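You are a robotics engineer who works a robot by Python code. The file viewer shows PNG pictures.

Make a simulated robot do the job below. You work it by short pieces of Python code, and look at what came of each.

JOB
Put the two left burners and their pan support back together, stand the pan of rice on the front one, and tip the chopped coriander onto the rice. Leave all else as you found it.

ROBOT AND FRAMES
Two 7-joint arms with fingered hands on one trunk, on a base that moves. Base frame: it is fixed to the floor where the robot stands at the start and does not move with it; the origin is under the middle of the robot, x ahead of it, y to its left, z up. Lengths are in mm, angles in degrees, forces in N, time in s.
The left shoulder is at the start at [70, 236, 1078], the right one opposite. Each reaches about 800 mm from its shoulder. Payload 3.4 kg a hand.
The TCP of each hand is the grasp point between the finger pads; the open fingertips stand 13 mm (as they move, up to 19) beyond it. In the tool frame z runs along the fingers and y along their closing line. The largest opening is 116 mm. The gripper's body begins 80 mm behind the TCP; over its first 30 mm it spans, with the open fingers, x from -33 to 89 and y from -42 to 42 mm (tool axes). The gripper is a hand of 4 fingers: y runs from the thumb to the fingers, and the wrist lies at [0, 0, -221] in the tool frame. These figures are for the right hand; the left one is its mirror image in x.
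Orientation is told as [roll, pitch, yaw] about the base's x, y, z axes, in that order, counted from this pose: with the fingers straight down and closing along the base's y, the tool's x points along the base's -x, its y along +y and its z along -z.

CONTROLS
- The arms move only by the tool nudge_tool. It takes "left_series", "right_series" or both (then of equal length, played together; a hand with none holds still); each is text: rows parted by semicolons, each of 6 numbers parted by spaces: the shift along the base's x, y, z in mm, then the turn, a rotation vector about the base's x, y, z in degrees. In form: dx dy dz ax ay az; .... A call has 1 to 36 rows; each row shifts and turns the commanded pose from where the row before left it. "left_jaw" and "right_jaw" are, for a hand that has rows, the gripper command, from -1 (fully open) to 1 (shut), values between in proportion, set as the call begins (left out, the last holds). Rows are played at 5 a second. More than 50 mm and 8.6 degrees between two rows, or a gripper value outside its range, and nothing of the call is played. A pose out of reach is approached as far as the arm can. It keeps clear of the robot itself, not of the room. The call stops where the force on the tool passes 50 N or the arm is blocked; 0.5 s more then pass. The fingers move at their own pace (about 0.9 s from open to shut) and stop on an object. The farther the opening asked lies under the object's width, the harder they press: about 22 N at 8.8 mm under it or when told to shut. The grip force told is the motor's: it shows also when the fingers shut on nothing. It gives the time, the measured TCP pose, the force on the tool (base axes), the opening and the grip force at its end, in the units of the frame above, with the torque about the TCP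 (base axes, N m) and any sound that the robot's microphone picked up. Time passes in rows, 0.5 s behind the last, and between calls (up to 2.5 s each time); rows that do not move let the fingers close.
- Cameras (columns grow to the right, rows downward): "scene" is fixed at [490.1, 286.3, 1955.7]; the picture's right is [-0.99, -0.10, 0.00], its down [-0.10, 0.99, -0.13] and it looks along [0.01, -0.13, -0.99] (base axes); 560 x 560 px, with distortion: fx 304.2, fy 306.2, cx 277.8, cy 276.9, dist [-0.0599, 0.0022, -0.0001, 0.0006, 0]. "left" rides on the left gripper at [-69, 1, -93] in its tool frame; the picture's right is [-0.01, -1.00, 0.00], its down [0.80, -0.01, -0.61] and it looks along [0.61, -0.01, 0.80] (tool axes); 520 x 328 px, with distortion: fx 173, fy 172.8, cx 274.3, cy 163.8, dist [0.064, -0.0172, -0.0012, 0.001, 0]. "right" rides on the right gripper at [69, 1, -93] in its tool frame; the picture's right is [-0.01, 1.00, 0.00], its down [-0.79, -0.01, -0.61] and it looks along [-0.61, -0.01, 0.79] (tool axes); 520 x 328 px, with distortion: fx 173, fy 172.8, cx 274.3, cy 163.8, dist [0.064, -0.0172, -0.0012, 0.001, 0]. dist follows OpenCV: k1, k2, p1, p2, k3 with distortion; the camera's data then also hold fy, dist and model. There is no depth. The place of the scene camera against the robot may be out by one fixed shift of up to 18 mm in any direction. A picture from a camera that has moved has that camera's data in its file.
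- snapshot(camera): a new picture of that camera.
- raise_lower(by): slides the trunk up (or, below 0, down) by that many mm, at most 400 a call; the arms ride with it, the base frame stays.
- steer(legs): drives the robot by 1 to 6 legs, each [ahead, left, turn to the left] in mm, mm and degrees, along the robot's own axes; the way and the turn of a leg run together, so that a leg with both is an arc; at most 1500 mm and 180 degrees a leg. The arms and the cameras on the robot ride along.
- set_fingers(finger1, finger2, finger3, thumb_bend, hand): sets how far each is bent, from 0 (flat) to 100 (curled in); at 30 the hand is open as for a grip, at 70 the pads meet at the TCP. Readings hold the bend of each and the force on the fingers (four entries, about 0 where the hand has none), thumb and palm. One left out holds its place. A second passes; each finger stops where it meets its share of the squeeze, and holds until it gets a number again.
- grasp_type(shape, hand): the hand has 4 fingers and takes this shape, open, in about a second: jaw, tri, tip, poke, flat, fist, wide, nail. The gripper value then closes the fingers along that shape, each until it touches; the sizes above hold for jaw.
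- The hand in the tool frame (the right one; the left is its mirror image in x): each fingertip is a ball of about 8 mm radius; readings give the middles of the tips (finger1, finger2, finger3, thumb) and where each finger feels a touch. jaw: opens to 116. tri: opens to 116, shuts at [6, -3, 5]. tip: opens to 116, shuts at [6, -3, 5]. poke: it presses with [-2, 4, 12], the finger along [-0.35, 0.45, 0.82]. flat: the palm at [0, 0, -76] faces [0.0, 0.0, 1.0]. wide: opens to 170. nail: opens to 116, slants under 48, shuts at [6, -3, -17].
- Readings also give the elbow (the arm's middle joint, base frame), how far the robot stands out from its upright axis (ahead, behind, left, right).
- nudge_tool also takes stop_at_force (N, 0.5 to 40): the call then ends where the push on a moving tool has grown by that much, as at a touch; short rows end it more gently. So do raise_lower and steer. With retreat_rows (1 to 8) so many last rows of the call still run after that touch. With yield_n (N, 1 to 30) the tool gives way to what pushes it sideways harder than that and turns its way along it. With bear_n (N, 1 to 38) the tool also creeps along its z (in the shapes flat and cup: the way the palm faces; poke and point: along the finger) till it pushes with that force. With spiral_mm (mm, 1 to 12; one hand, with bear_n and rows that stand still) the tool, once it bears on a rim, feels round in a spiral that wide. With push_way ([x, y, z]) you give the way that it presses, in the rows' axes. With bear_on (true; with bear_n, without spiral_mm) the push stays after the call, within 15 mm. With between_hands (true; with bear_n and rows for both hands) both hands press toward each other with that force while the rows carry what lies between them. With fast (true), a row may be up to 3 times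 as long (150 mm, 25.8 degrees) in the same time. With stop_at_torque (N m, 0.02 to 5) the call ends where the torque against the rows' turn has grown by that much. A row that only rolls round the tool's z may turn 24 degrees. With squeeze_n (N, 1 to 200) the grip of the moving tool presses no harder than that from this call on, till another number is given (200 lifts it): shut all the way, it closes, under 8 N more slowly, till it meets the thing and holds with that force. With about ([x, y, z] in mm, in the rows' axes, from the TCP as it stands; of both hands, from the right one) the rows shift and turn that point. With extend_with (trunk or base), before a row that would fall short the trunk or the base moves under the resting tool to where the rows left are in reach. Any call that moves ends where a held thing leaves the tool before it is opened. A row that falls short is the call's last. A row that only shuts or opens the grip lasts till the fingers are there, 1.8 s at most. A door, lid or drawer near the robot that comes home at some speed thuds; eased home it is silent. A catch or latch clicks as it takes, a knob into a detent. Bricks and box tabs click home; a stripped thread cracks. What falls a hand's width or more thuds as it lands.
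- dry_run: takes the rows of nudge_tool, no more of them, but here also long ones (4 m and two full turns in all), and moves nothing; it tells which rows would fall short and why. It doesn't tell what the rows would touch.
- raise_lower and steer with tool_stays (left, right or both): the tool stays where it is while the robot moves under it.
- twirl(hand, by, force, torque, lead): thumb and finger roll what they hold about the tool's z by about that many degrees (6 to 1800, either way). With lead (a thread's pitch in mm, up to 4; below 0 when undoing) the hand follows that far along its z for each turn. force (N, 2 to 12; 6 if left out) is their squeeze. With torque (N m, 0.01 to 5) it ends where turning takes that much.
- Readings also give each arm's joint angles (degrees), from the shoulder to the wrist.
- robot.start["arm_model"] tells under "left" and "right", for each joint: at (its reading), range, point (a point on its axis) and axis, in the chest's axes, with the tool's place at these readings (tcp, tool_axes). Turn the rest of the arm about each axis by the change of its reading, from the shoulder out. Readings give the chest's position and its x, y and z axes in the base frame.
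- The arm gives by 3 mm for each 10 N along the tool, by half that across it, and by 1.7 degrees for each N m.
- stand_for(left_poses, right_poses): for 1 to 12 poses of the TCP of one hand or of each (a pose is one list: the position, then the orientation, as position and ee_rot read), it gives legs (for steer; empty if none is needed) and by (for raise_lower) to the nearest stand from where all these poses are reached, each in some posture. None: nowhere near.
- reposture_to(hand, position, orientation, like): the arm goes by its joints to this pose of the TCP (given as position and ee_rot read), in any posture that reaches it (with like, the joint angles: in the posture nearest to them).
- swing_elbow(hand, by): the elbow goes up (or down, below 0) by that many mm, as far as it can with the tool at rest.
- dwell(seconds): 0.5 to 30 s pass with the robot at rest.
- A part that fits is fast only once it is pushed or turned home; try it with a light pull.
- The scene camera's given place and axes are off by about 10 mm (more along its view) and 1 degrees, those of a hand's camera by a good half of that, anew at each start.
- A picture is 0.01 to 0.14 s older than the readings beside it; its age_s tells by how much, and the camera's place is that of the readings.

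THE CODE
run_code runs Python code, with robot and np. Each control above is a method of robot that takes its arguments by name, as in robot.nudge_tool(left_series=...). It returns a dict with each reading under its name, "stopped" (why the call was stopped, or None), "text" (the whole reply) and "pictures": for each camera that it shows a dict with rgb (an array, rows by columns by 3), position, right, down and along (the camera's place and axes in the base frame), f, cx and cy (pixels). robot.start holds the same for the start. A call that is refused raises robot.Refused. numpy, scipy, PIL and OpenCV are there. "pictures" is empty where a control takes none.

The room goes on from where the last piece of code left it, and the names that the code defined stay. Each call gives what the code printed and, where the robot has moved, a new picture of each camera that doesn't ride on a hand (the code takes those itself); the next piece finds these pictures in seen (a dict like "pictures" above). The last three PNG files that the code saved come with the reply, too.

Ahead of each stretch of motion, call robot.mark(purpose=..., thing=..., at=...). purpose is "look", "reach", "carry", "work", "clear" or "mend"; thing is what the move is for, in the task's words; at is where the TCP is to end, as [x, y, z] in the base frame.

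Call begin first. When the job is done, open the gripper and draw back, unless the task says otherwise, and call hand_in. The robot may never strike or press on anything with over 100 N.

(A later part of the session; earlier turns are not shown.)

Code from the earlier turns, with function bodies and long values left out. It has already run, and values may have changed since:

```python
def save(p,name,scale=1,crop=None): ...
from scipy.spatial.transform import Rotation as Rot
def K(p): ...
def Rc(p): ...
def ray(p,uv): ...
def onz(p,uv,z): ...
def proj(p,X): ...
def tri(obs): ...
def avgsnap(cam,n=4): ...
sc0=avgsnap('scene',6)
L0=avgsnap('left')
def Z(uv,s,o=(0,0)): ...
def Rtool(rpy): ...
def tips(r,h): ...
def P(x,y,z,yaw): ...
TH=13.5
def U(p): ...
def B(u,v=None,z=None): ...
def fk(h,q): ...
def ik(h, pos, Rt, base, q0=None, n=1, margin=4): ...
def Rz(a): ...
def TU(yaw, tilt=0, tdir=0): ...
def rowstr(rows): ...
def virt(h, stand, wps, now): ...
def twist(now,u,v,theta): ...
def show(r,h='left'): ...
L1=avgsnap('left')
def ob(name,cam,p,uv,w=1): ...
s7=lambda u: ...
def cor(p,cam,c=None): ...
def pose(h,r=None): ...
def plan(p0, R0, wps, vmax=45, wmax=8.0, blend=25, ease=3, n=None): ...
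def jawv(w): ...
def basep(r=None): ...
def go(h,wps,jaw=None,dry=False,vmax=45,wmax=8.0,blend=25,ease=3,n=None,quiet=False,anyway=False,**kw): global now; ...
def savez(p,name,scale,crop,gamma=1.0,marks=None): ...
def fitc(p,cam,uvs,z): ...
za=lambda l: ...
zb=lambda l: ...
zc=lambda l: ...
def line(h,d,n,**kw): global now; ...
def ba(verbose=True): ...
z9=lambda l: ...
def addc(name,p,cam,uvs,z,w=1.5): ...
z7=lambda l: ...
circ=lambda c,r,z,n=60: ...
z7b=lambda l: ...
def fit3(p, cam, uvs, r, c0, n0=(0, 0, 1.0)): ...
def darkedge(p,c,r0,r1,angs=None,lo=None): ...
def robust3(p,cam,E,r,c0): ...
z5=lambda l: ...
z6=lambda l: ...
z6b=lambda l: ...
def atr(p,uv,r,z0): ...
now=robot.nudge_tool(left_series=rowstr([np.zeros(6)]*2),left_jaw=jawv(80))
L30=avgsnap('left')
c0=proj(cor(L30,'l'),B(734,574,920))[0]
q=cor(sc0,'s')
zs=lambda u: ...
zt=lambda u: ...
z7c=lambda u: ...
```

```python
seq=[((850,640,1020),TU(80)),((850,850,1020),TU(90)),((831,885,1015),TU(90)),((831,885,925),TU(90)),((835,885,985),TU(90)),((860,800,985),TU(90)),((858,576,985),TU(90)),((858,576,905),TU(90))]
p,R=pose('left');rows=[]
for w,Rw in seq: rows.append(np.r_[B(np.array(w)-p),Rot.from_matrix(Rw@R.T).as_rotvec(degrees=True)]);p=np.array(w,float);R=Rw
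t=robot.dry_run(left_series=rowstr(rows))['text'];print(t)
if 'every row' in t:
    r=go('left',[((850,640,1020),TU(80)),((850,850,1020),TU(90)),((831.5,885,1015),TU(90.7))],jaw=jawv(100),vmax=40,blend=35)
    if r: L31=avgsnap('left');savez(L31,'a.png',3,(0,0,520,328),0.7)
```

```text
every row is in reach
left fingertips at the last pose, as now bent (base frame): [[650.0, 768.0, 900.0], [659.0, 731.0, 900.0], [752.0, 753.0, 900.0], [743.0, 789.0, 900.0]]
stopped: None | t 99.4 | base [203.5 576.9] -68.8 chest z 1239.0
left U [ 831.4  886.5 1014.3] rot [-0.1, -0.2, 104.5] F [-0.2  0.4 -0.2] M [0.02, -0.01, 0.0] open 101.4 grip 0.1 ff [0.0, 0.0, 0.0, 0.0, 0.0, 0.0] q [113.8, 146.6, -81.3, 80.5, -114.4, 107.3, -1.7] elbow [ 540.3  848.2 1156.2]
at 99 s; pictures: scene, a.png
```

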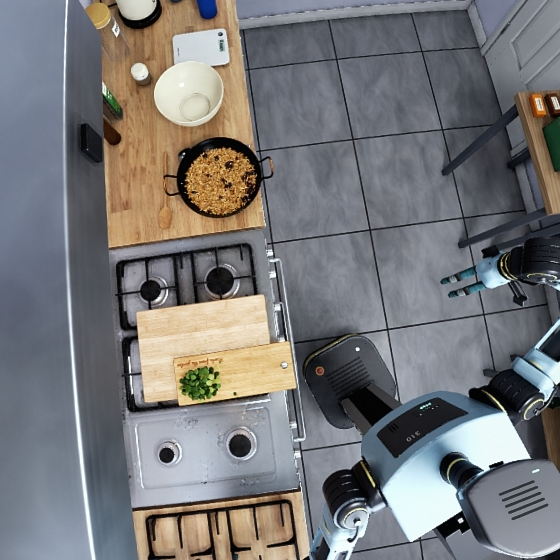

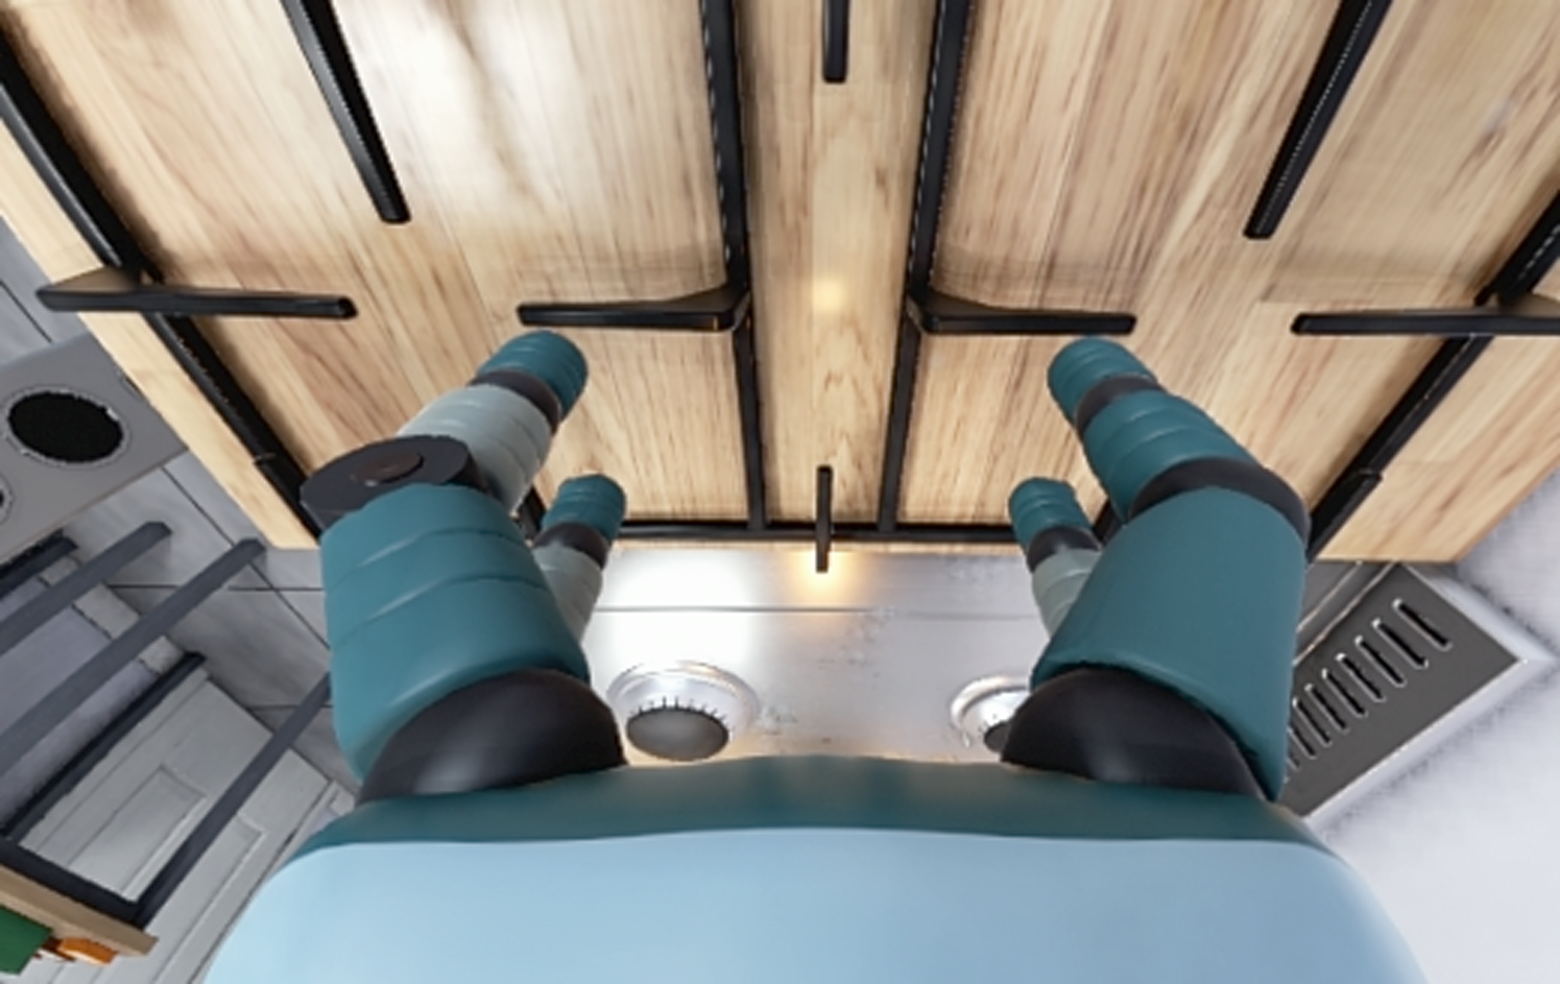

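```python
sc4=avgsnap('scene')
savez(L31,'a.png',8,(160,0,390,200),0.5)
savez(sc4,'b.png',9,(135,485,305,560),0.8)
q=cor(L31,'l');s=cor(sc0,'s')
for k,(a,b) in dict(rFront=((1134,323),(397,453)),rBack=((1294,324),(300,463)),fBack=((517,314),(755,411)),fFront=((356,307),(852,400)),mid=((825,466),(560,327))).items():
    X,res=tri([(q,Z(a,3)),(s,zs(b))]);print(k,U(X),res)
for z in (945,950,955,960): print(z,[U(onz(q,Z(a,3),z))[:2] for a in [(1134,325),(1294,326),(517,316),(356,309),(825,466),(835,82),(398,221),(1258,238)]])
for z in (915,920,925,930): print(z,[U(onz(q,Z(a,3),z))[:2] for a in [(718,20),(738,260),(755,510),(953,20),(922,260),(888,510)]],[U(onz(s,zs(a),z))[:2] for a in [(652,478),(537,478)]])
```

```text
rFront [931.2 892.4 949.5] [array([-0.2,  0. ]), array([-0.1,  0. ])]
rBack [983.1 892.2 949.2] [array([ 2.5, -0.2]), array([ 0.5, -0.4])]
fBack [735.6 890.9 947.6] [array([0.4, 0.2]), array([0.1, 0.1])]
fFront [684.5 891.2 945.6] [array([-1.7, -0.7]), array([-0.3, -0.3])]
mid [834.4 834.6 947.9] [array([0., 0.]), array([ 0., -0.])]
945 [array([934.3, 890.2]), array([985. , 889.8]), array([733.6, 889.4]), array([684.8, 889.7]), array([834.4, 832.5]), array([834.3, 950.7]), array([709.8, 915.5]), array([959.7, 915.7])]
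950 [array([931.3, 892. ]), array([980.5, 891.6]), array([736.5, 891.3]), array([689.1, 891.5]), array([834.3, 836. ]), array([834.3, 950.7]), array([713.4, 916.6]), array([955.9, 916.8])]
955 [array([928.3, 893.8]), array([976. , 893.4]), array([739.3, 893.1]), array([693.4, 893.3]), array([834.2, 839.5]), array([834.2, 950.7]), array([716.9, 917.6]), array([952.1, 917.8])]
960 [array([925.3, 895.6]), array([971.5, 895.2]), array([742.2, 894.9]), array([697.6, 895.2]), array([834.1, 843. ]), array([834.1, 950.8]), array([720.5, 918.7]), array([948.4, 918.9])]
915 [array([801.7, 962.8]), array([801.8, 901.2]), array([800.4, 784. ]), array([867.5, 964.1]), array([868. , 902.4]), array([867.3, 785.2])] [array([803.6, 944.5]), array([867.4, 938. ])]
920 [array([802.4, 962.5]), array([802.5, 902.4]), array([801.2, 788.2]), array([866.6, 963.7]), array([867. , 903.6]), array([866.4, 789.3])] [array([802.4, 940.8]), array([865.9, 934.4])]
925 [array([803.1, 962.3]), array([803.2, 903.7]), array([801.9, 792.4]), array([865.7, 963.4]), array([866.1, 904.8]), array([865.5, 793.5])] [array([801.2, 937.1]), array([864.4, 930.7])]
930 [array([803.9, 962. ]), array([803.9, 904.9]), array([802.7, 796.6]), array([864.8, 963.1]), array([865.2, 906.1]), array([864.6, 797.6])] [array([800. , 933.4]), array([862.9, 927.1])]
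at 99 s; pictures: a.png, b.png
```

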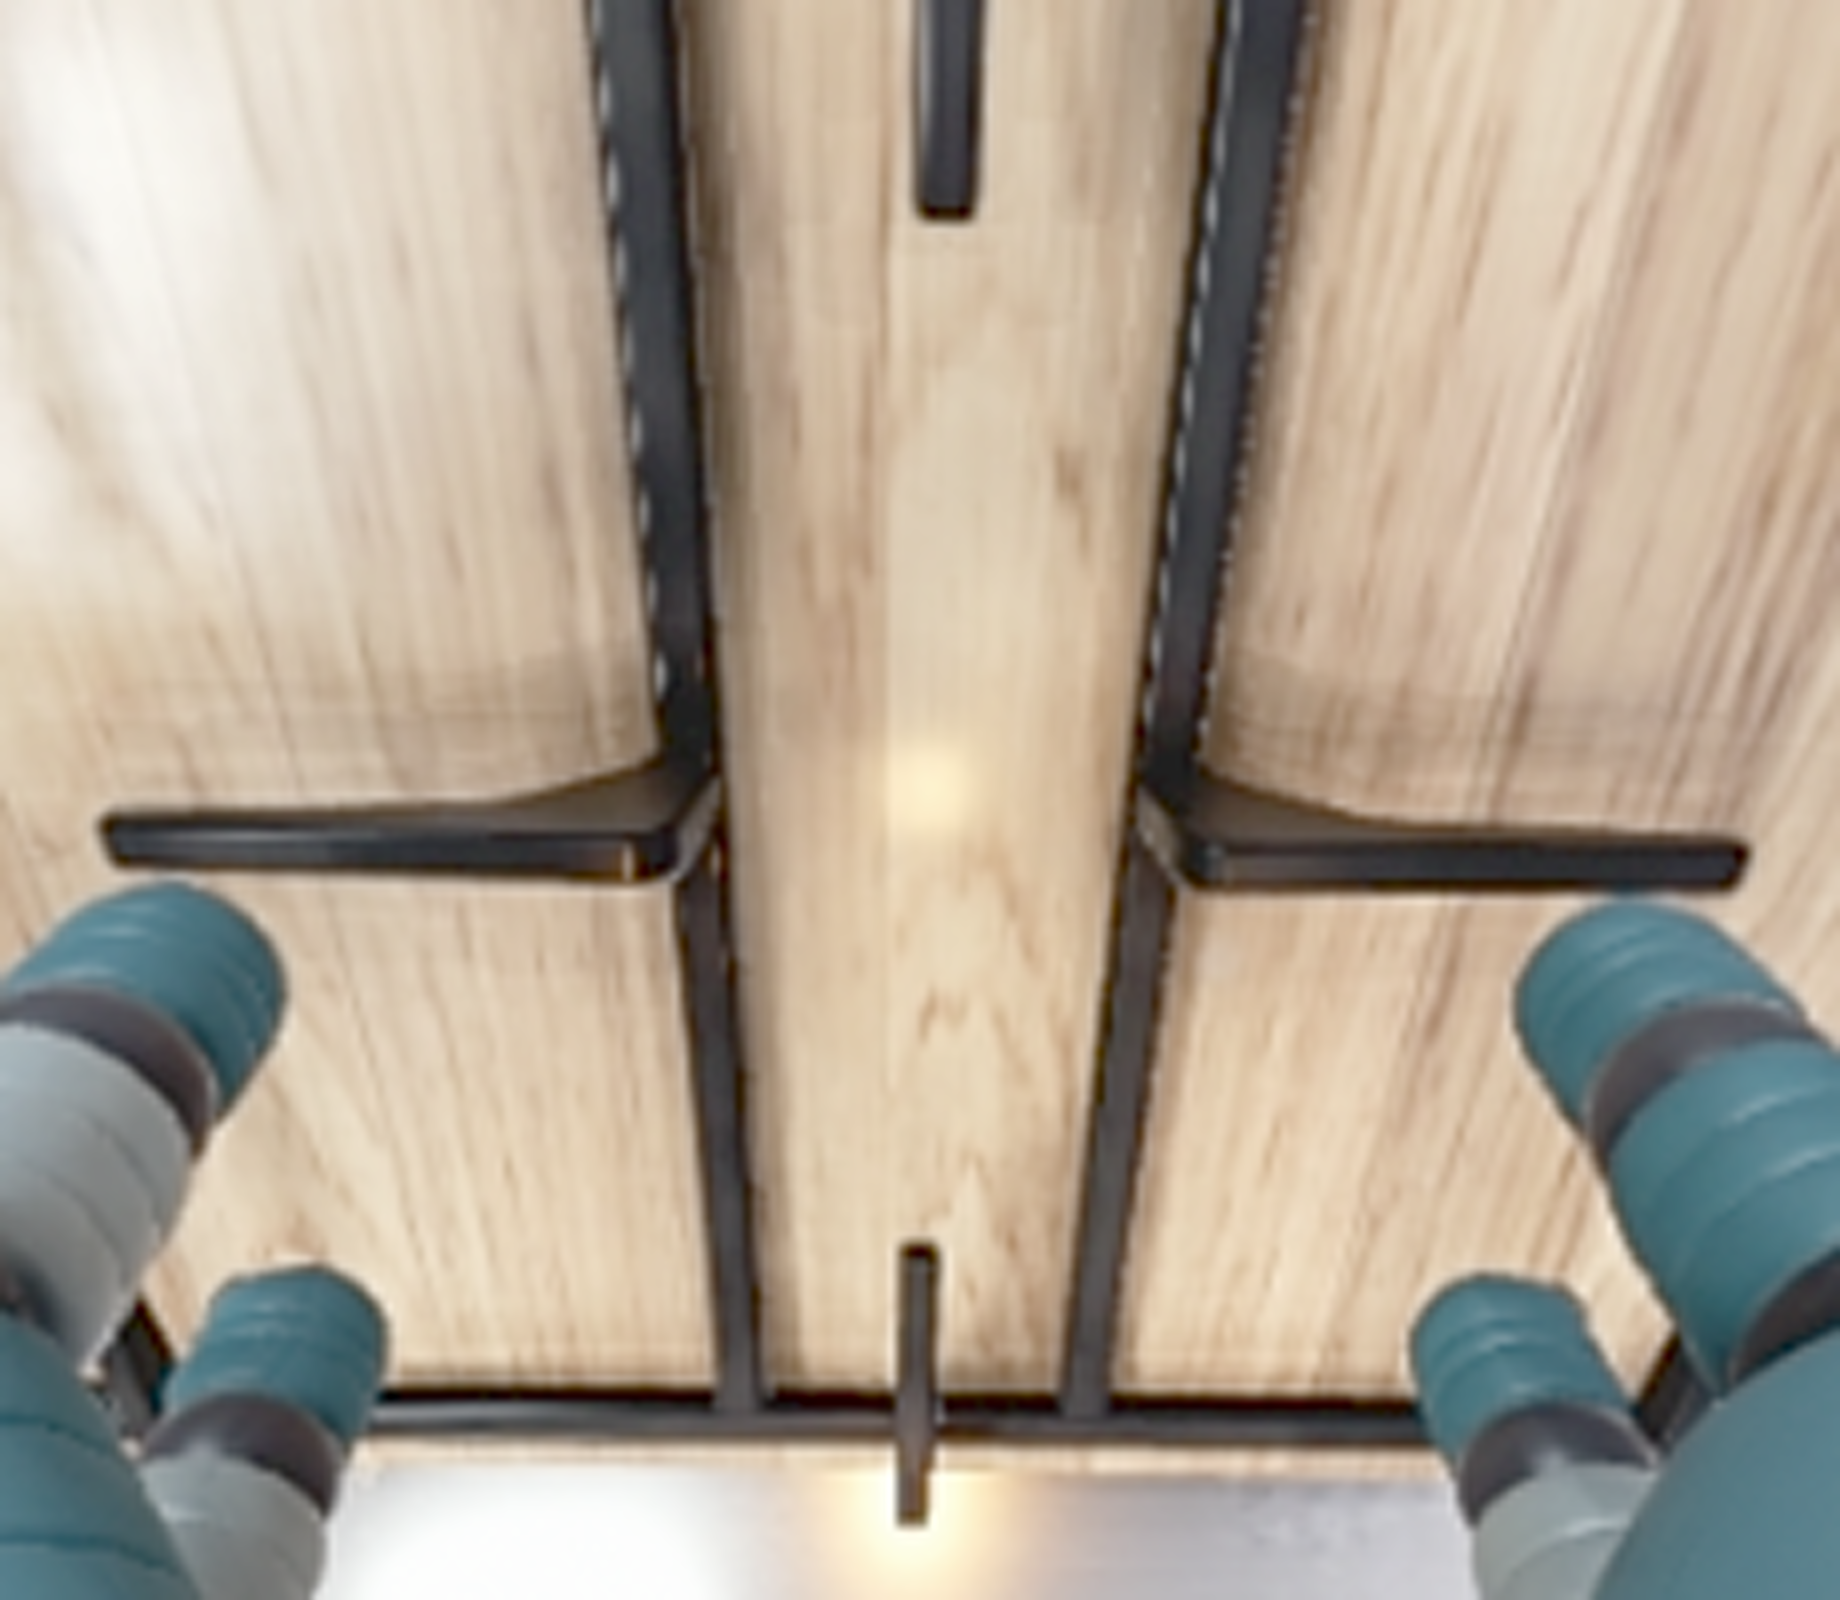

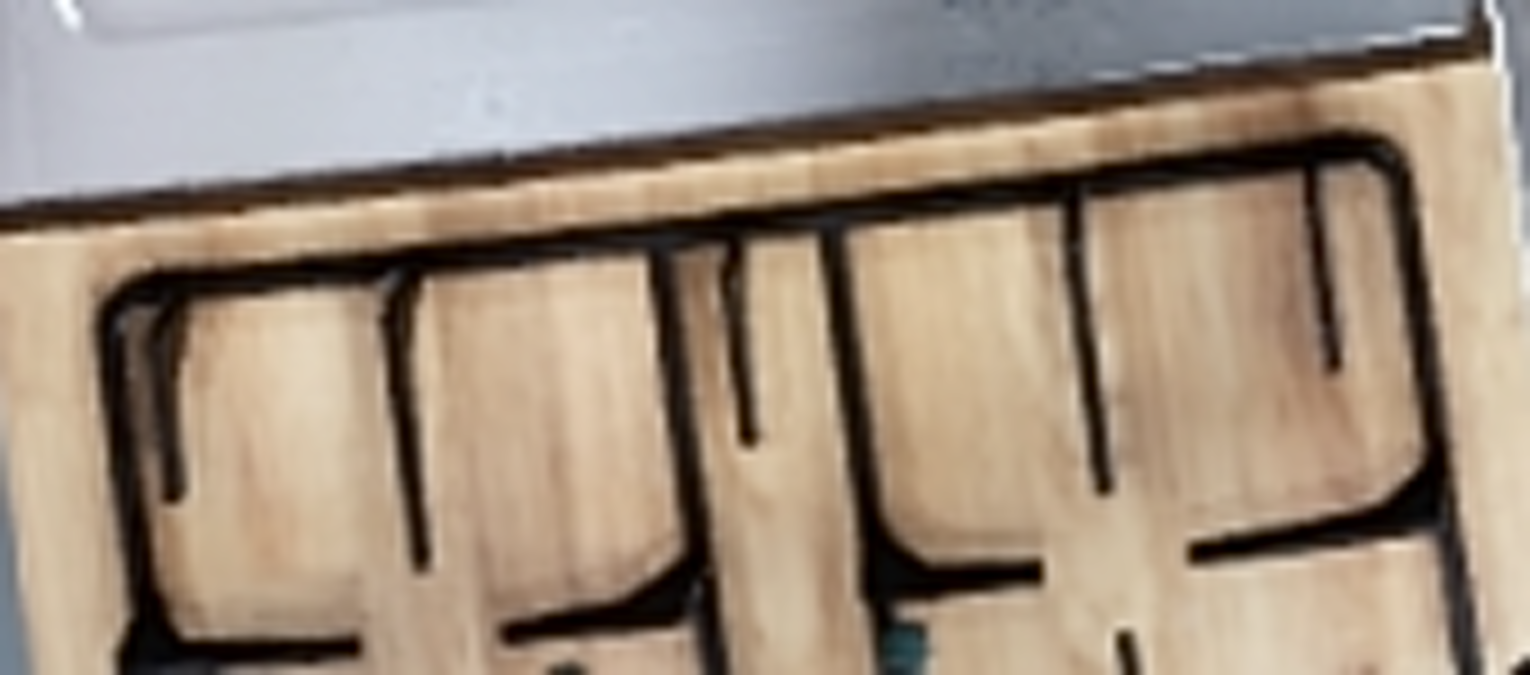

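```python
r=go('left',[((834.3,891.8,975),TU(90)),((834.3,891.8,932),None)],vmax=18,ease=2,jaw=jawv(94),blend=8)
if r:
    now=robot.nudge_tool(left_series=rowstr([np.r_[0,0,-1.4,0,0,0]]*14),stop_at_force=3);show(now)
L32=avgsnap('left');savez(L32,'a.png',5,(120,30,430,240),0.55)
```

```text
stopped: None | t 101.2 | base [203.5 576.9] -68.8 chest z 1238.1
left U [834.5 889.9 933.4] rot [-0.1, 0.0, 103.3] F [-0.7 -0.2 -0.4] M [0.0, 0.0, 0.0] open 96.2 grip 0.1 ff [0.0, 0.0, 0.1, 0.1, 0.1, 0.0] q [143.9, 146.7, -79.5, 75.9, -147.7, 111.3, -18.5] elbow [ 564.7  781.9 1069.6]
stopped: stopped in row 11 (left hand): the force on the tool changed by as much as was asked; the commanded pose now lies on the row's line, as far along as the tool got | t 103.9 | base [203.5 576.9] -68.8 chest z 1236.3
left U [835.1 889.4 923.7] rot [0.1, -0.1, 103.3] F [-0.6 -0.4  3.8] M [-0.06, 0.13, 0.0] open 87.0 grip 4.8 ff [1.8, 1.5, 0.9, 0.1, 0.1, 0.1] q [148.7, 146.4, -78.4, 75.0, -153.7, 111.5, -21.8] elbow [ 568.8  770.4 1058.2]
  > left_touch: [[-17.8, 53.0, 14.0], [18.8, 52.4, 14.5], [18.7, -51.8, 14.0], -]
at 104 s; pictures: scene, a.png
```

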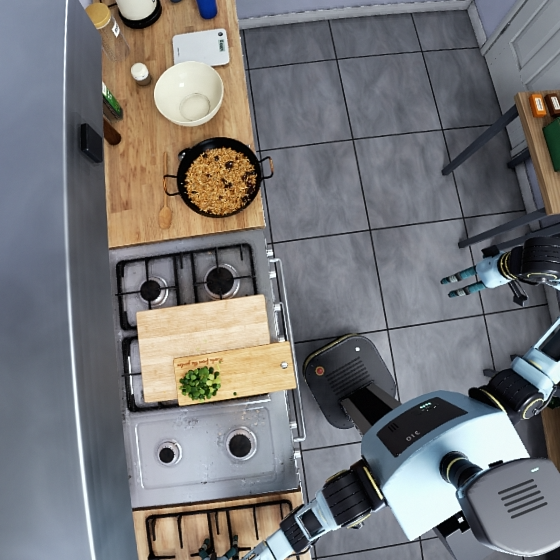

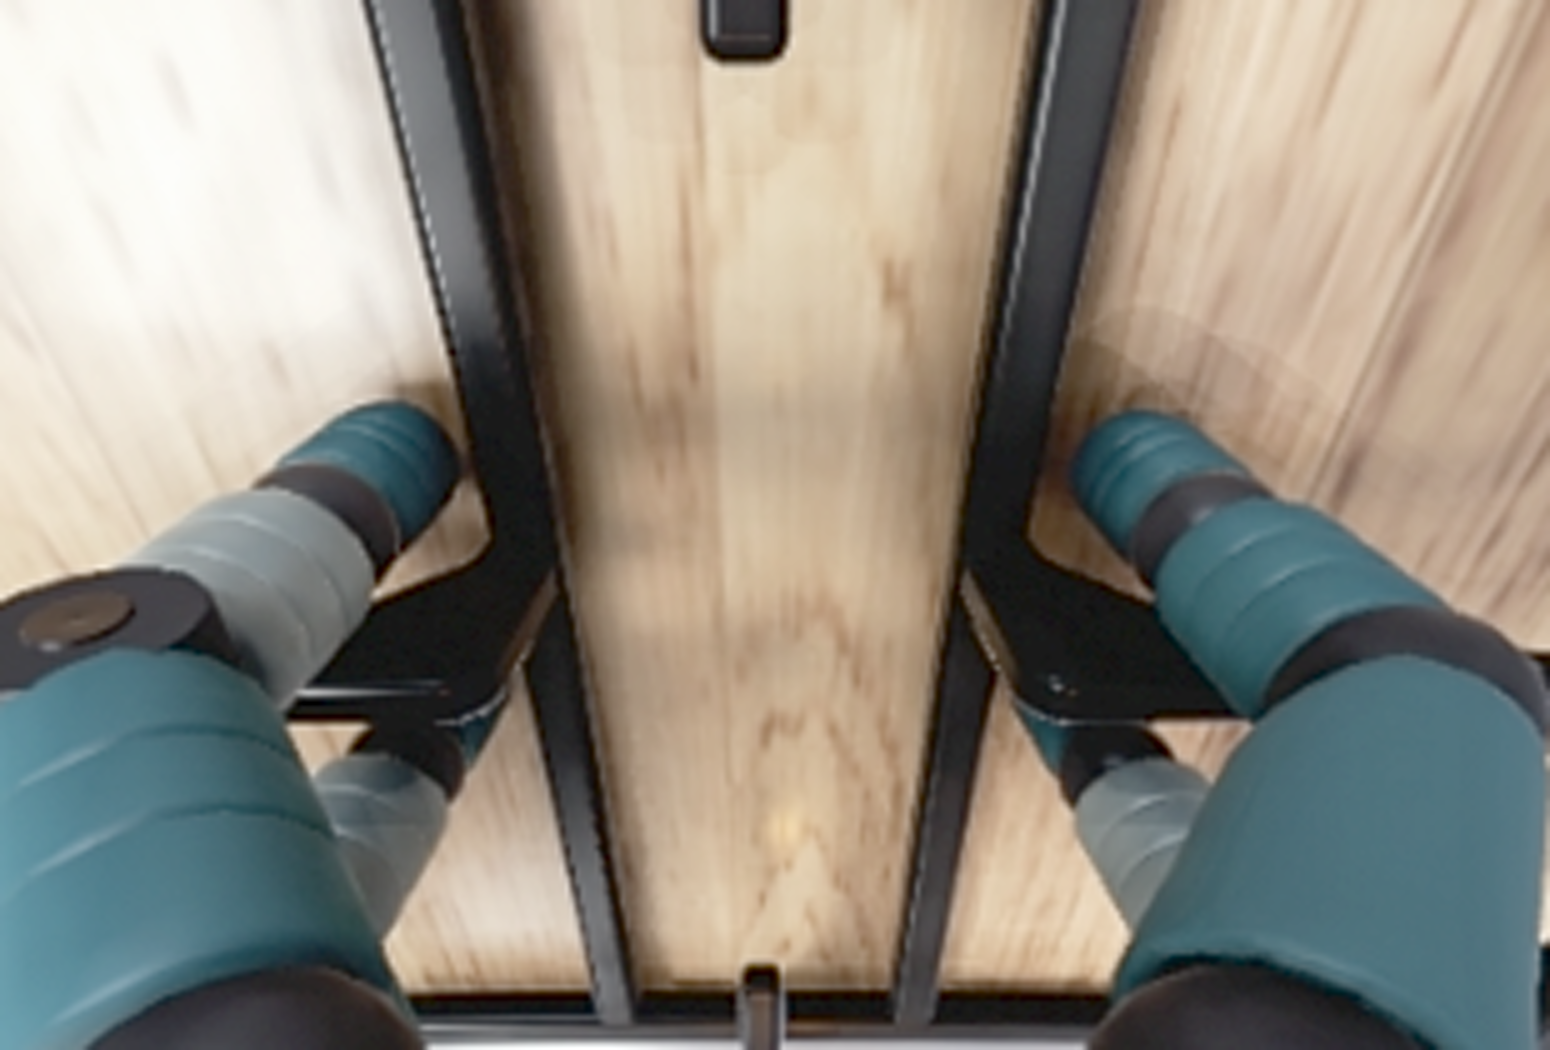

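```python
now=robot.nudge_tool(left_series=rowstr([np.r_[B(-.3,1,0),0,0,0]]+[np.zeros(6)]*5),left_jaw=1,squeeze_n=200,bear_n=4);show(now);print(now['left_fingertips'])
L33=avgsnap('left');savez(L33,'a.png',5,(120,30,430,240),0.55)
q=cor(L33,'l')
```

```text
stopped: None | t 105.2 | base [203.5 576.9] -68.8 chest z 1236.3
left U [835.  889.9 923.6] rot [0.2, 0.1, 103.3] F [-1.8 -2.1  4.1] M [-0.14, 0.13, 0.02] open 69.5 grip 21.4 ff [20.7, 19.7, 21.0, 0.1, 17.4, 0.0] q [148.5, 146.3, -78.2, 74.6, -153.5, 111.5, -21.9] elbow [ 568.1  768.7 1059.5]
  > left_mean force: [-0.79, -2.3, 3.71]
  > left_touch: [[-19.5, 38.6, 7.1], [17.9, 38.3, 6.0], [17.6, -39.3, 7.1], [-17.1, -36.2, 4.1]]
  > right_mean force: [0.09, 0.04, 0.01]
[[-18.9, 41.7, 6.1], [19.5, 42.5, 6.2], [19.0, -41.6, 5.2], [-17.6, -40.7, 5.1]]
at 105 s; pictures: scene, a.png
```

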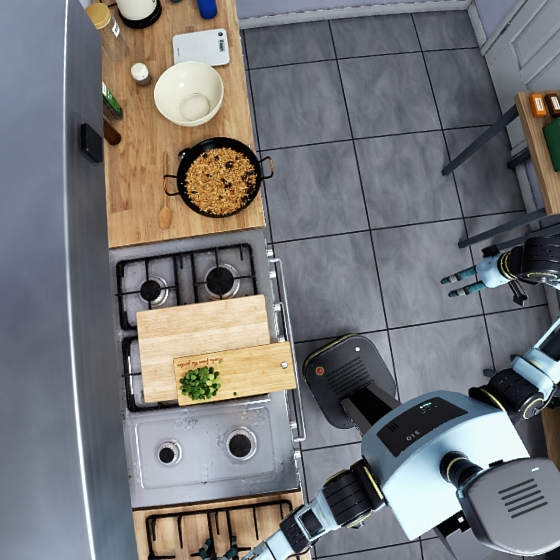

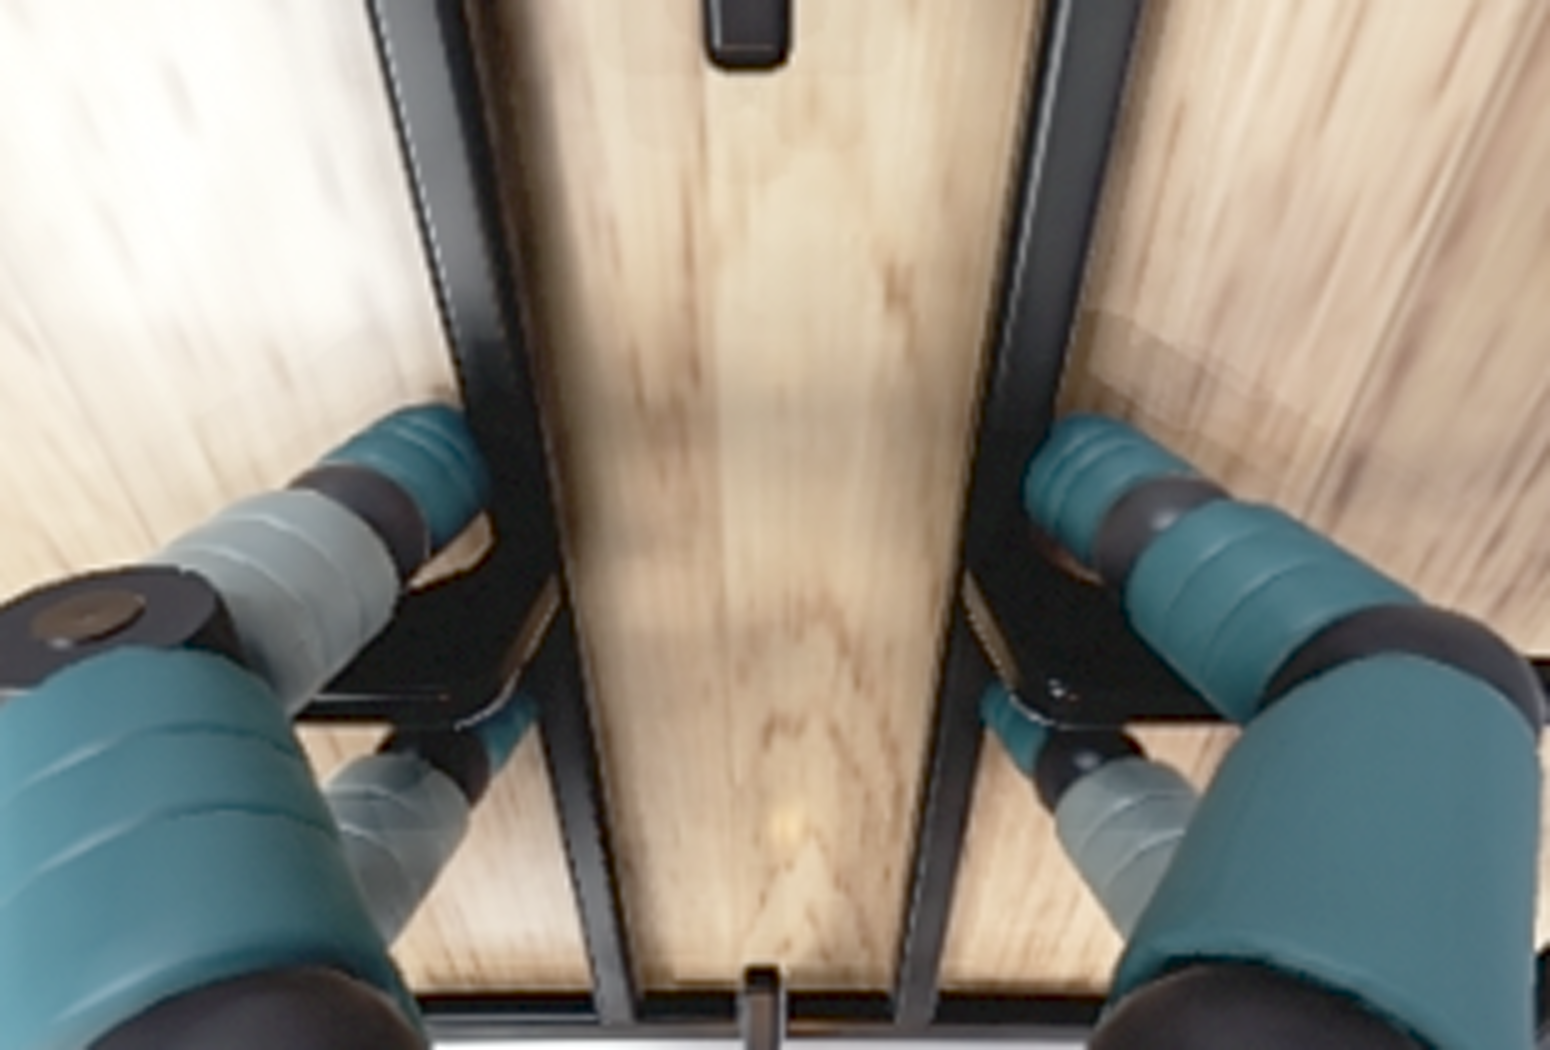

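```python
robot.mark(purpose='carry',thing='pan support',at=B(858.5,575.7,912).tolist())
now=robot.nudge_tool(left_series=rowstr([np.r_[0,0,z,0,0,0] for z in (2,4,5,5,3,0,0)]));show(now);print(now['left_fingertips'])
L34=avgsnap('left');savez(L34,'a.png',3,(0,0,520,328),0.7)
```

```text
stopped: stopped in row 7 (left hand): the held thing left the tool; the commanded pose is now the measured one | t 107.3 | base [203.5 576.9] -68.8 chest z 1237.8
left U [836.4 892.1 949.8] rot [-0.4, -0.2, 103.3] F [-0.3  0.1  0.3] M [-0.01, 0.02, -0.01] open 15.1 grip 0.0 ff [0.1, 0.0, 0.0, 0.1, 0.0, 0.1] q [139.4, 146.4, -79.7, 76.7, -142.6, 111.3, -16.0] elbow [ 559.2  793.5 1082.7]
  > left_mean force: [-0.31, -0.44, -10.77]
  > right_mean force: [-0.01, 0.02, -0.15]
[[-20.0, 10.6, 4.4], [19.1, 13.2, 4.1], [19.1, -13.3, 4.3], [-18.1, -17.3, 4.6]]
at 108 s; pictures: scene, a.png
```

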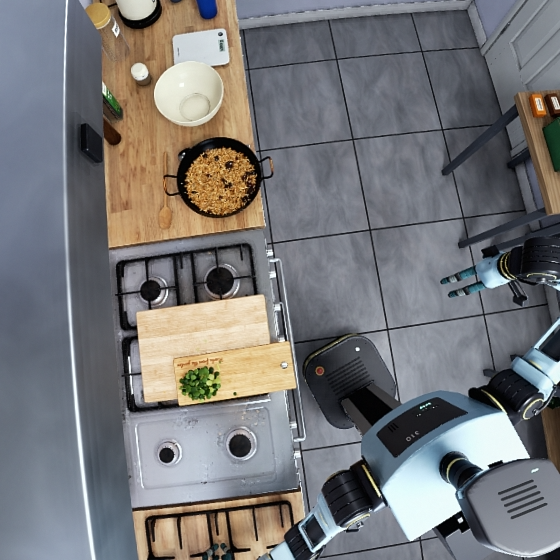

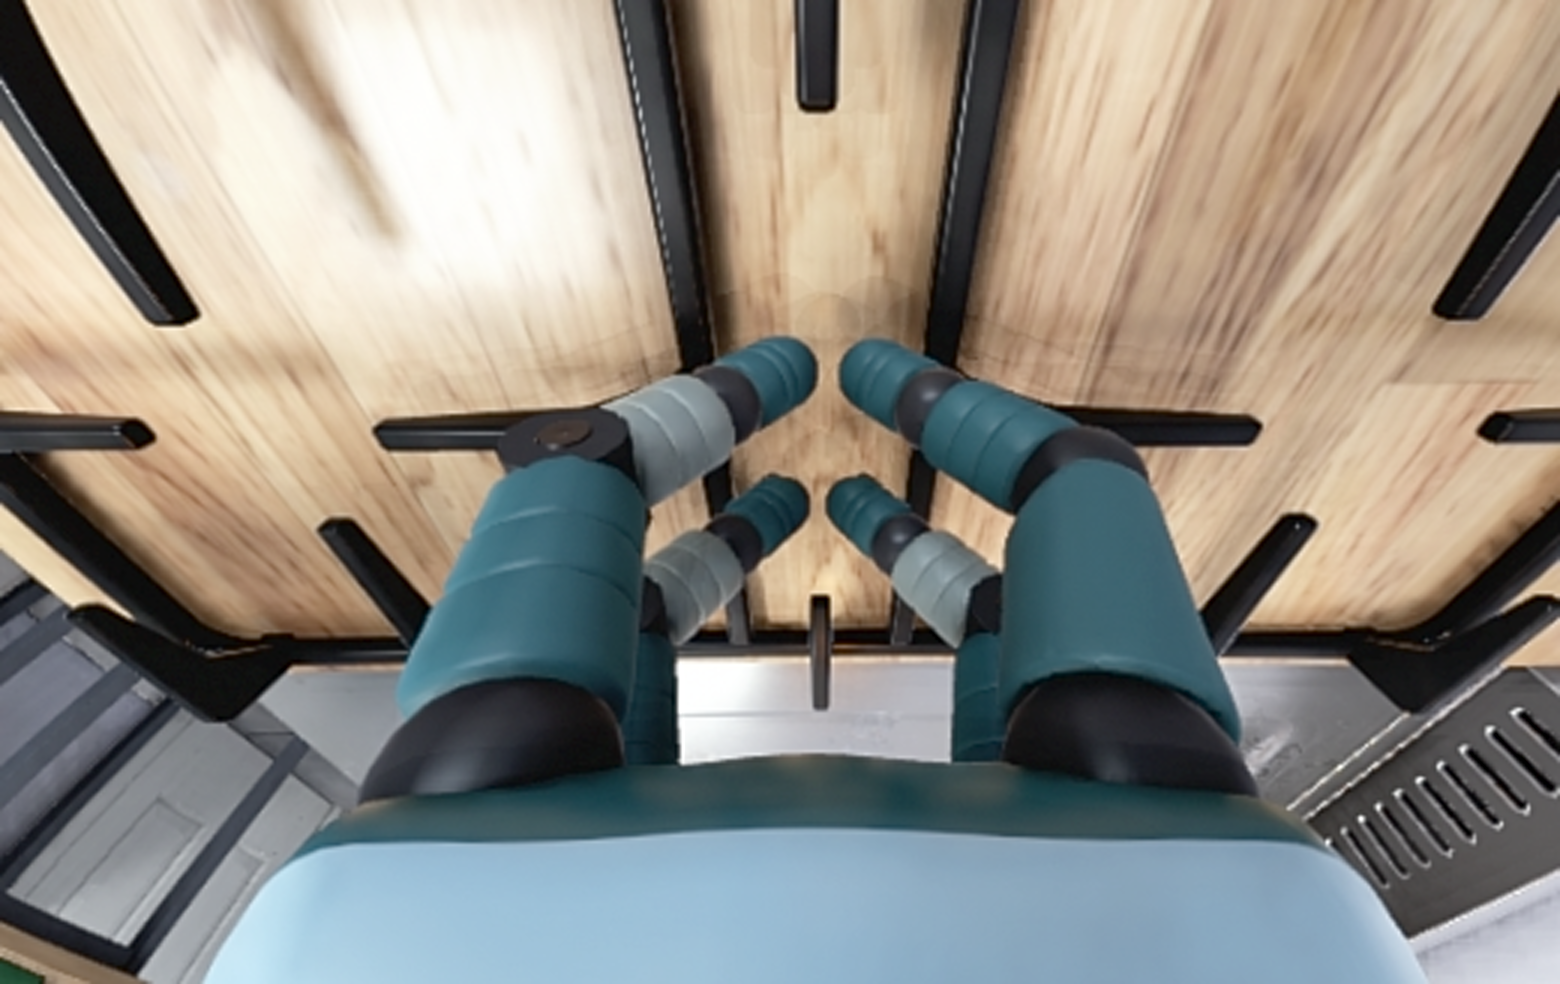

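```python
q=cor(L34,'l')
print('tips',[U(onz(q,Z(a,3),948))[:2] for a in [(1262,430),(1481,427),(374,436),(156,432),(820,596),(818,110),(178,322),(1457,318),(330,520),(1302,514)]])
print('left wall',[U(onz(cor(L1,'l'),Z(a,2.5),0)) for a in [(552,553),(690,580)]],[U(onz(cor(L0,'l'),Z(a,2.5),0)) for a in [(105,365),(280,505)]])
print('left counter far end',[U(onz(cor(L1,'l'),Z(a,2.5),910)) for a in [(255,695),(527,620)]])
sc5=avgsnap('scene');savez(sc5,'a.png',9,(285,320,415,445),0.6)
savez(L34,'b.png',8,(0,170,130,260),0.5)
```

```text
tips [array([934.2, 897.2]), array([980.1, 897.4]), array([738.1, 896.4]), array([693.8, 897.2]), array([836., 842.]), array([836. , 955.4]), array([715.6, 921.2]), array([957.6, 921.5]), array([715.5, 872.2]), array([956.1, 872.8])]
left wall [array([ 499.1, 2052.5,    0. ]), array([-307.6, 2031.1,    0. ])] [array([ 305.5, 1998.2,    0. ]), array([-400.4, 2000. ,    0. ])]
left counter far end [array([1170.8, 1544.7,  910. ]), array([553.1, 893.7, 910. ])]
at 108 s; pictures: a.png, b.png
```

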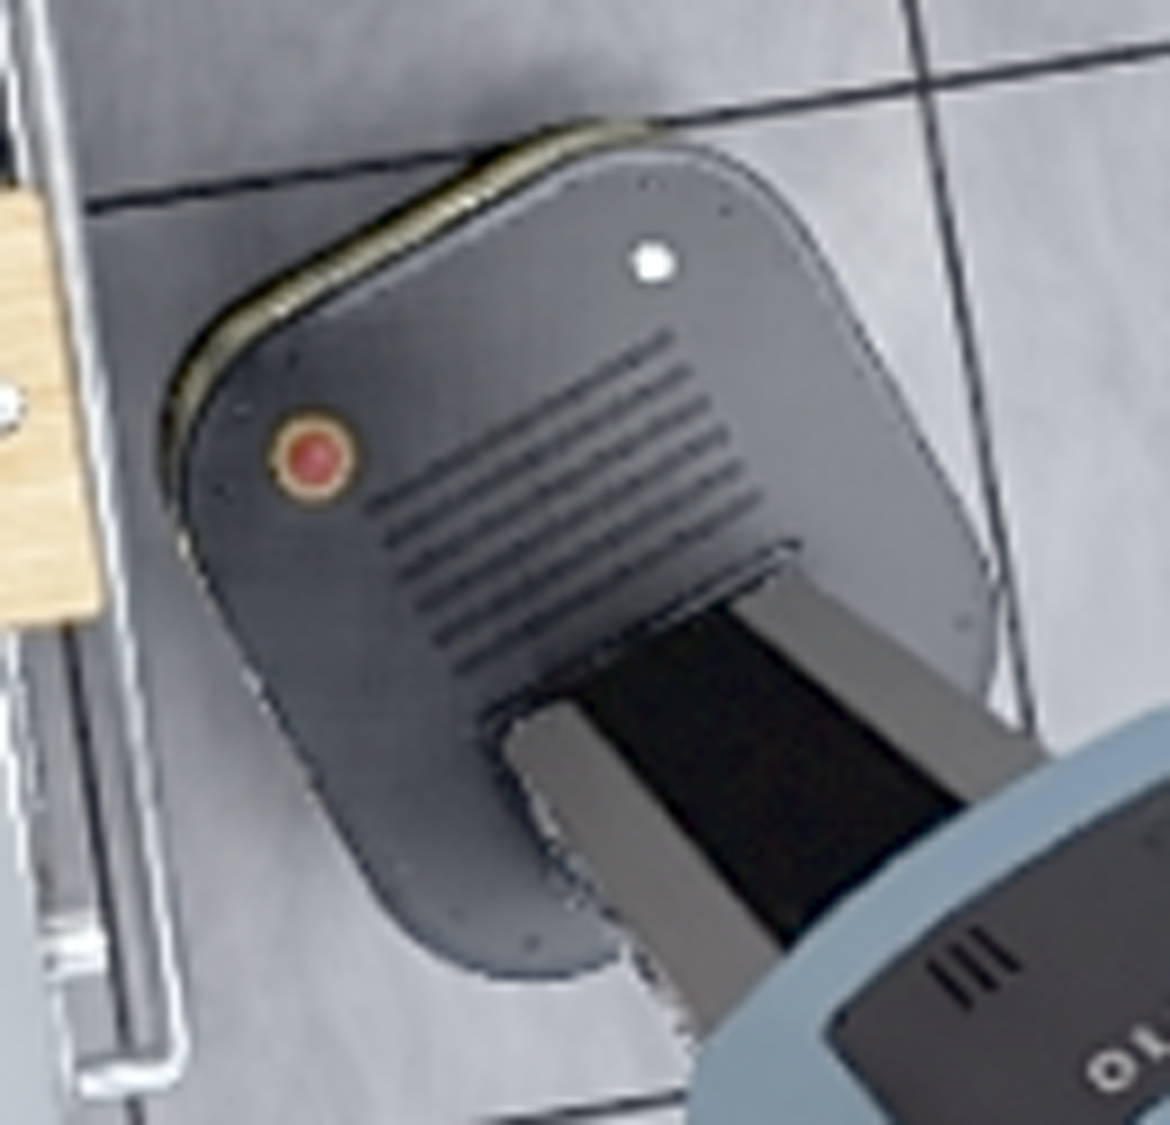

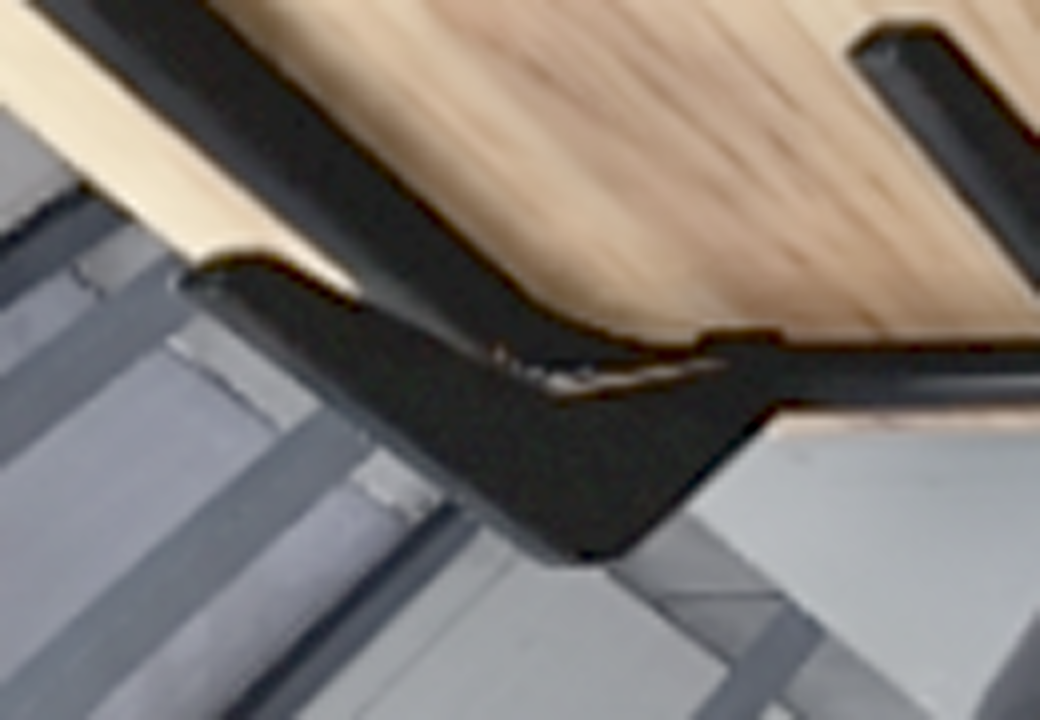

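```python
def onu(p,uv,u):
    o=U(p['position']);d=U(ray(p,uv));return o+d*(u-o[0])/d[0]
q=cor(L34,'l');z8=lambda u:Z(u,8,(0,170))
top=U(onz(q,z8((350,415)),949));print(top)
for u in [(195,268),(250,250),(300,272),(360,302),(480,362),(555,402),(640,388),(720,368),(780,410),(700,480),(620,555),(570,555),(400,445)]: print(u,onu(q,z8(u),top[0]+1))
s=cor(sc5,'s');c=np.array([now['chest position'][0],now['chest position'][1],0]);Rb=Rz(now['robot x, y, heading'][2])
for z in (120,170): print(z,[ (Rb.T@(onz(s,Z(u,9,(285,320)),z)-c))[:2] for u in [(165,470),(175,380),(230,305),(370,220),(520,135),(620,118),(740,160),(815,240),(990,560),(300,790),(400,930),(540,980)]])
```

```text
[627.4 815.5 949. ]
(195, 268) [628.4 839.3 947.7]
(250, 250) [628.4 837.5 943.7]
(300, 272) [628.4 832.4 942.4]
(360, 302) [628.4 825.6 941.1]
(480, 362) [628.4 810.7 938.2]
(555, 402) [628.4 800.  936.5]
(640, 388) [628.4 793.1 929.5]
(720, 368) [628.4 786.6 921.7]
(780, 410) [628.4 774.6 920.4]
(700, 480) [628.4 776.4 932.8]
(620, 555) [628.4 777.6 944.4]
(570, 555) [628.4 783.  947.4]
(400, 445) [628.4 809.5 948.9]
120 [array([150.9, 209.2]), array([198.6, 175.2]), array([223.5, 119.5]), array([227. ,  10.7]), array([ 227. , -104.9]), array([ 204.2, -169.3]), array([ 141.2, -226.2]), array([  71.3, -244. ]), array([-165.9, -241.6]), array([-71., 231.]), array([-180.4,  217.1]), array([-252.7,  152.5])]
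170 [array([160.7, 208.2]), array([207., 175.]), array([231.3, 120.9]), array([234.7,  14.9]), array([234.7, -97.5]), array([ 212.5, -160.2]), array([ 151.2, -215.6]), array([  83.2, -232.9]), array([-147.6, -230.5]), array([-55.2, 229.4]), array([-161.7,  215.8]), array([-232.1,  153. ])]
at 108 s; pictures: none, as the robot has not moved
```

```python
def virtseq(h,seq,now):
    rows=[];x,y,hd=now['robot x, y, heading']; Rn=Rz(hd); bn=np.array([now['chest position'][0],now['chest position'][1],0])
    p=np.array(now[h+'_position']);R=Rtool(now[h+'_ee_rot'])
    for stand,w,Rw in seq:
        b=B(stand[0],stand[1],stand[3]); Rb=Rz(stand[2]+TH)
        q=Rn@Rb.T@(B(w)-b)+bn; Q=Rn@Rb.T@Rw
        rows.append(np.r_[q-p,Rot.from_matrix(Q@R.T).as_rotvec(degrees=True)]);p=q;R=Q
    return rows
print(U(now['chest position']))
H=(836,894,1000);R9=TU(90);S0=(203,577,-68.8,0);S3=(258,896,0,0);S4=(258,576,0,0)
sl=[(S0,H,R9),((210,660,-52,0),H,R9),((205,740,-34.5,0),H,R9),((240,818,-17,0),H,R9),(S3,H,R9),(S3,(836,985,1000),R9),(S3,(836,985,933),R9),(S3,(836,985,990),R9),(S4,(859,665,990),R9),(S4,(859,665,918),R9)]
rl=virtseq('left',sl,now)
rr=[np.zeros(6)]*5+virtseq('right',[(S3,(836,807,1000),R9),(S3,(836,807,933),R9),(S3,(836,807,990),R9),(S4,(859,487,990),R9),(S4,(859,487,918),R9)],now)
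print(robot.dry_run(left_series=rowstr(rl),right_series=rowstr(rr))['text'])
bp=(*B(258,576,0)[:2],TH,1237)
print(ik('left',B(859,665,918),R9,bp,[110,0,-110,30,-60,90,20]),ik('right',B(859,487,918),R9,bp,[110,0,-110,30,-60,90,20]))
```

```text
[ 202.8  579.4 1237.8]
every row is in reach
left fingertips at the last pose, as now bent (base frame): [[489.0, 184.0, 912.0], [456.0, 164.0, 912.0], [466.0, 149.0, 912.0], [499.0, 168.0, 912.0]]
right fingertips at the last pose, as now bent (base frame): [[276.0, 108.0, 913.0], [307.0, 129.0, 913.0], [382.0, 21.0, 913.0], [351.0, -1.0, 913.0]]
(np.float64(0.00035498599360473196), array([  89.6,    3. , -118.6,   39.5,  -67.4,   72.1,   33. ])) (np.float64(0.0003781102426037845), array([  89.7,    3.3, -118.5,   39.9,  -67.4,   72. ,   33. ]))
at 108 s; pictures: scene
```

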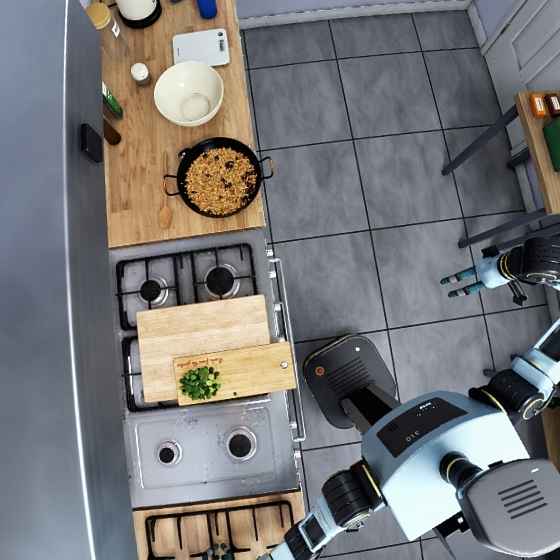

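```python
def twist2(p0,p1):
    d=Rz(p0[2]).T@np.array([p1[0]-p0[0],p1[1]-p0[1],0]);t=p1[2]-p0[2]
    a=np.radians(t)/2; s=a/np.sin(a) if abs(a)>1e-6 else 1
    w=s*Rz(-t/2)@d; return [float(w[0]),float(w[1]),float(t)]
def stand():
    ax=np.array(now['chest axes'][0]);c=U(now['chest position']);return (c[0],c[1],np.degrees(np.arctan2(ax[1],ax[0]))-TH)
print(stand())
robot.mark(purpose='mend',thing='pan support',at=B(836,985,934).tolist())
r=go('left',[((836,893,1003),TU(90))],vmax=20,ease=2,jaw=jawv(50))
now=robot.steer(legs=[twist2(stand(),(203,740,-34.5)),twist2((203,740,-34.5),(255,896,0))],tool_stays='left');show(now,'both');print(stand())
L35=avgsnap('left');R35=avgsnap('right');savez(L35,'a.png',3,(0,0,520,328),0.7);savez(R35,'b.png',2.5,(0,0,520,328),0.7)
```

```text
(np.float64(202.7547817794176), np.float64(579.3760423641805), np.float64(-68.8008606250012))
stopped: None | t 109.3 | base [203.5 576.9] -68.8 chest z 1238.3
left U [ 836.   894.1 1001.5] rot [0.3, 0.0, 103.4] F [ 0.1 -0.2  0.4] M [0.0, -0.03, 0.05] open 49.0 grip 0.0 ff [0.0, 0.0, 0.0, 0.1, 0.0, 0.0] q [123.5, 144.5, -78.9, 76.9, -125.8, 111.5, -8.6] elbow [ 554.3  828.  1129.2]
stopped: None | t 120.0 | base [252.8 896.1] 0.6 chest z 1240.5
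left U [837.  893.6 999.9] rot [0.3, -0.3, 103.8] F [0.4 0.2 0.6] M [0.0, -0.04, -0.02] open 49.0 grip 0.1 ff [0.0, 0.1, 0.1, 0.1, 0.0, 0.1] q [98.2, -9.1, -119.2, 35.9, -60.0, 79.9, 39.8] elbow [ 589.8 1069.8 1264.9]
right U [ 624.5  599.4 1226.8] rot [0.1, 0.0, 14.0] F [-0.2  0.1  0.6] M [0.02, 0.03, -0.03] open 116.0 grip 0.1 ff [0.0, 0.0, 0.0, 0.0, 0.1, 0.0] q [125.4, 70.1, -89.9, 112.9, -64.2, 115.2, 138.7] elbow [ 425.4  412.8 1310.6]
(np.float64(255.29884056773255), np.float64(894.6200936737176), np.float64(0.5404124550289762))
at 120 s; pictures: scene, a.png, b.png
```

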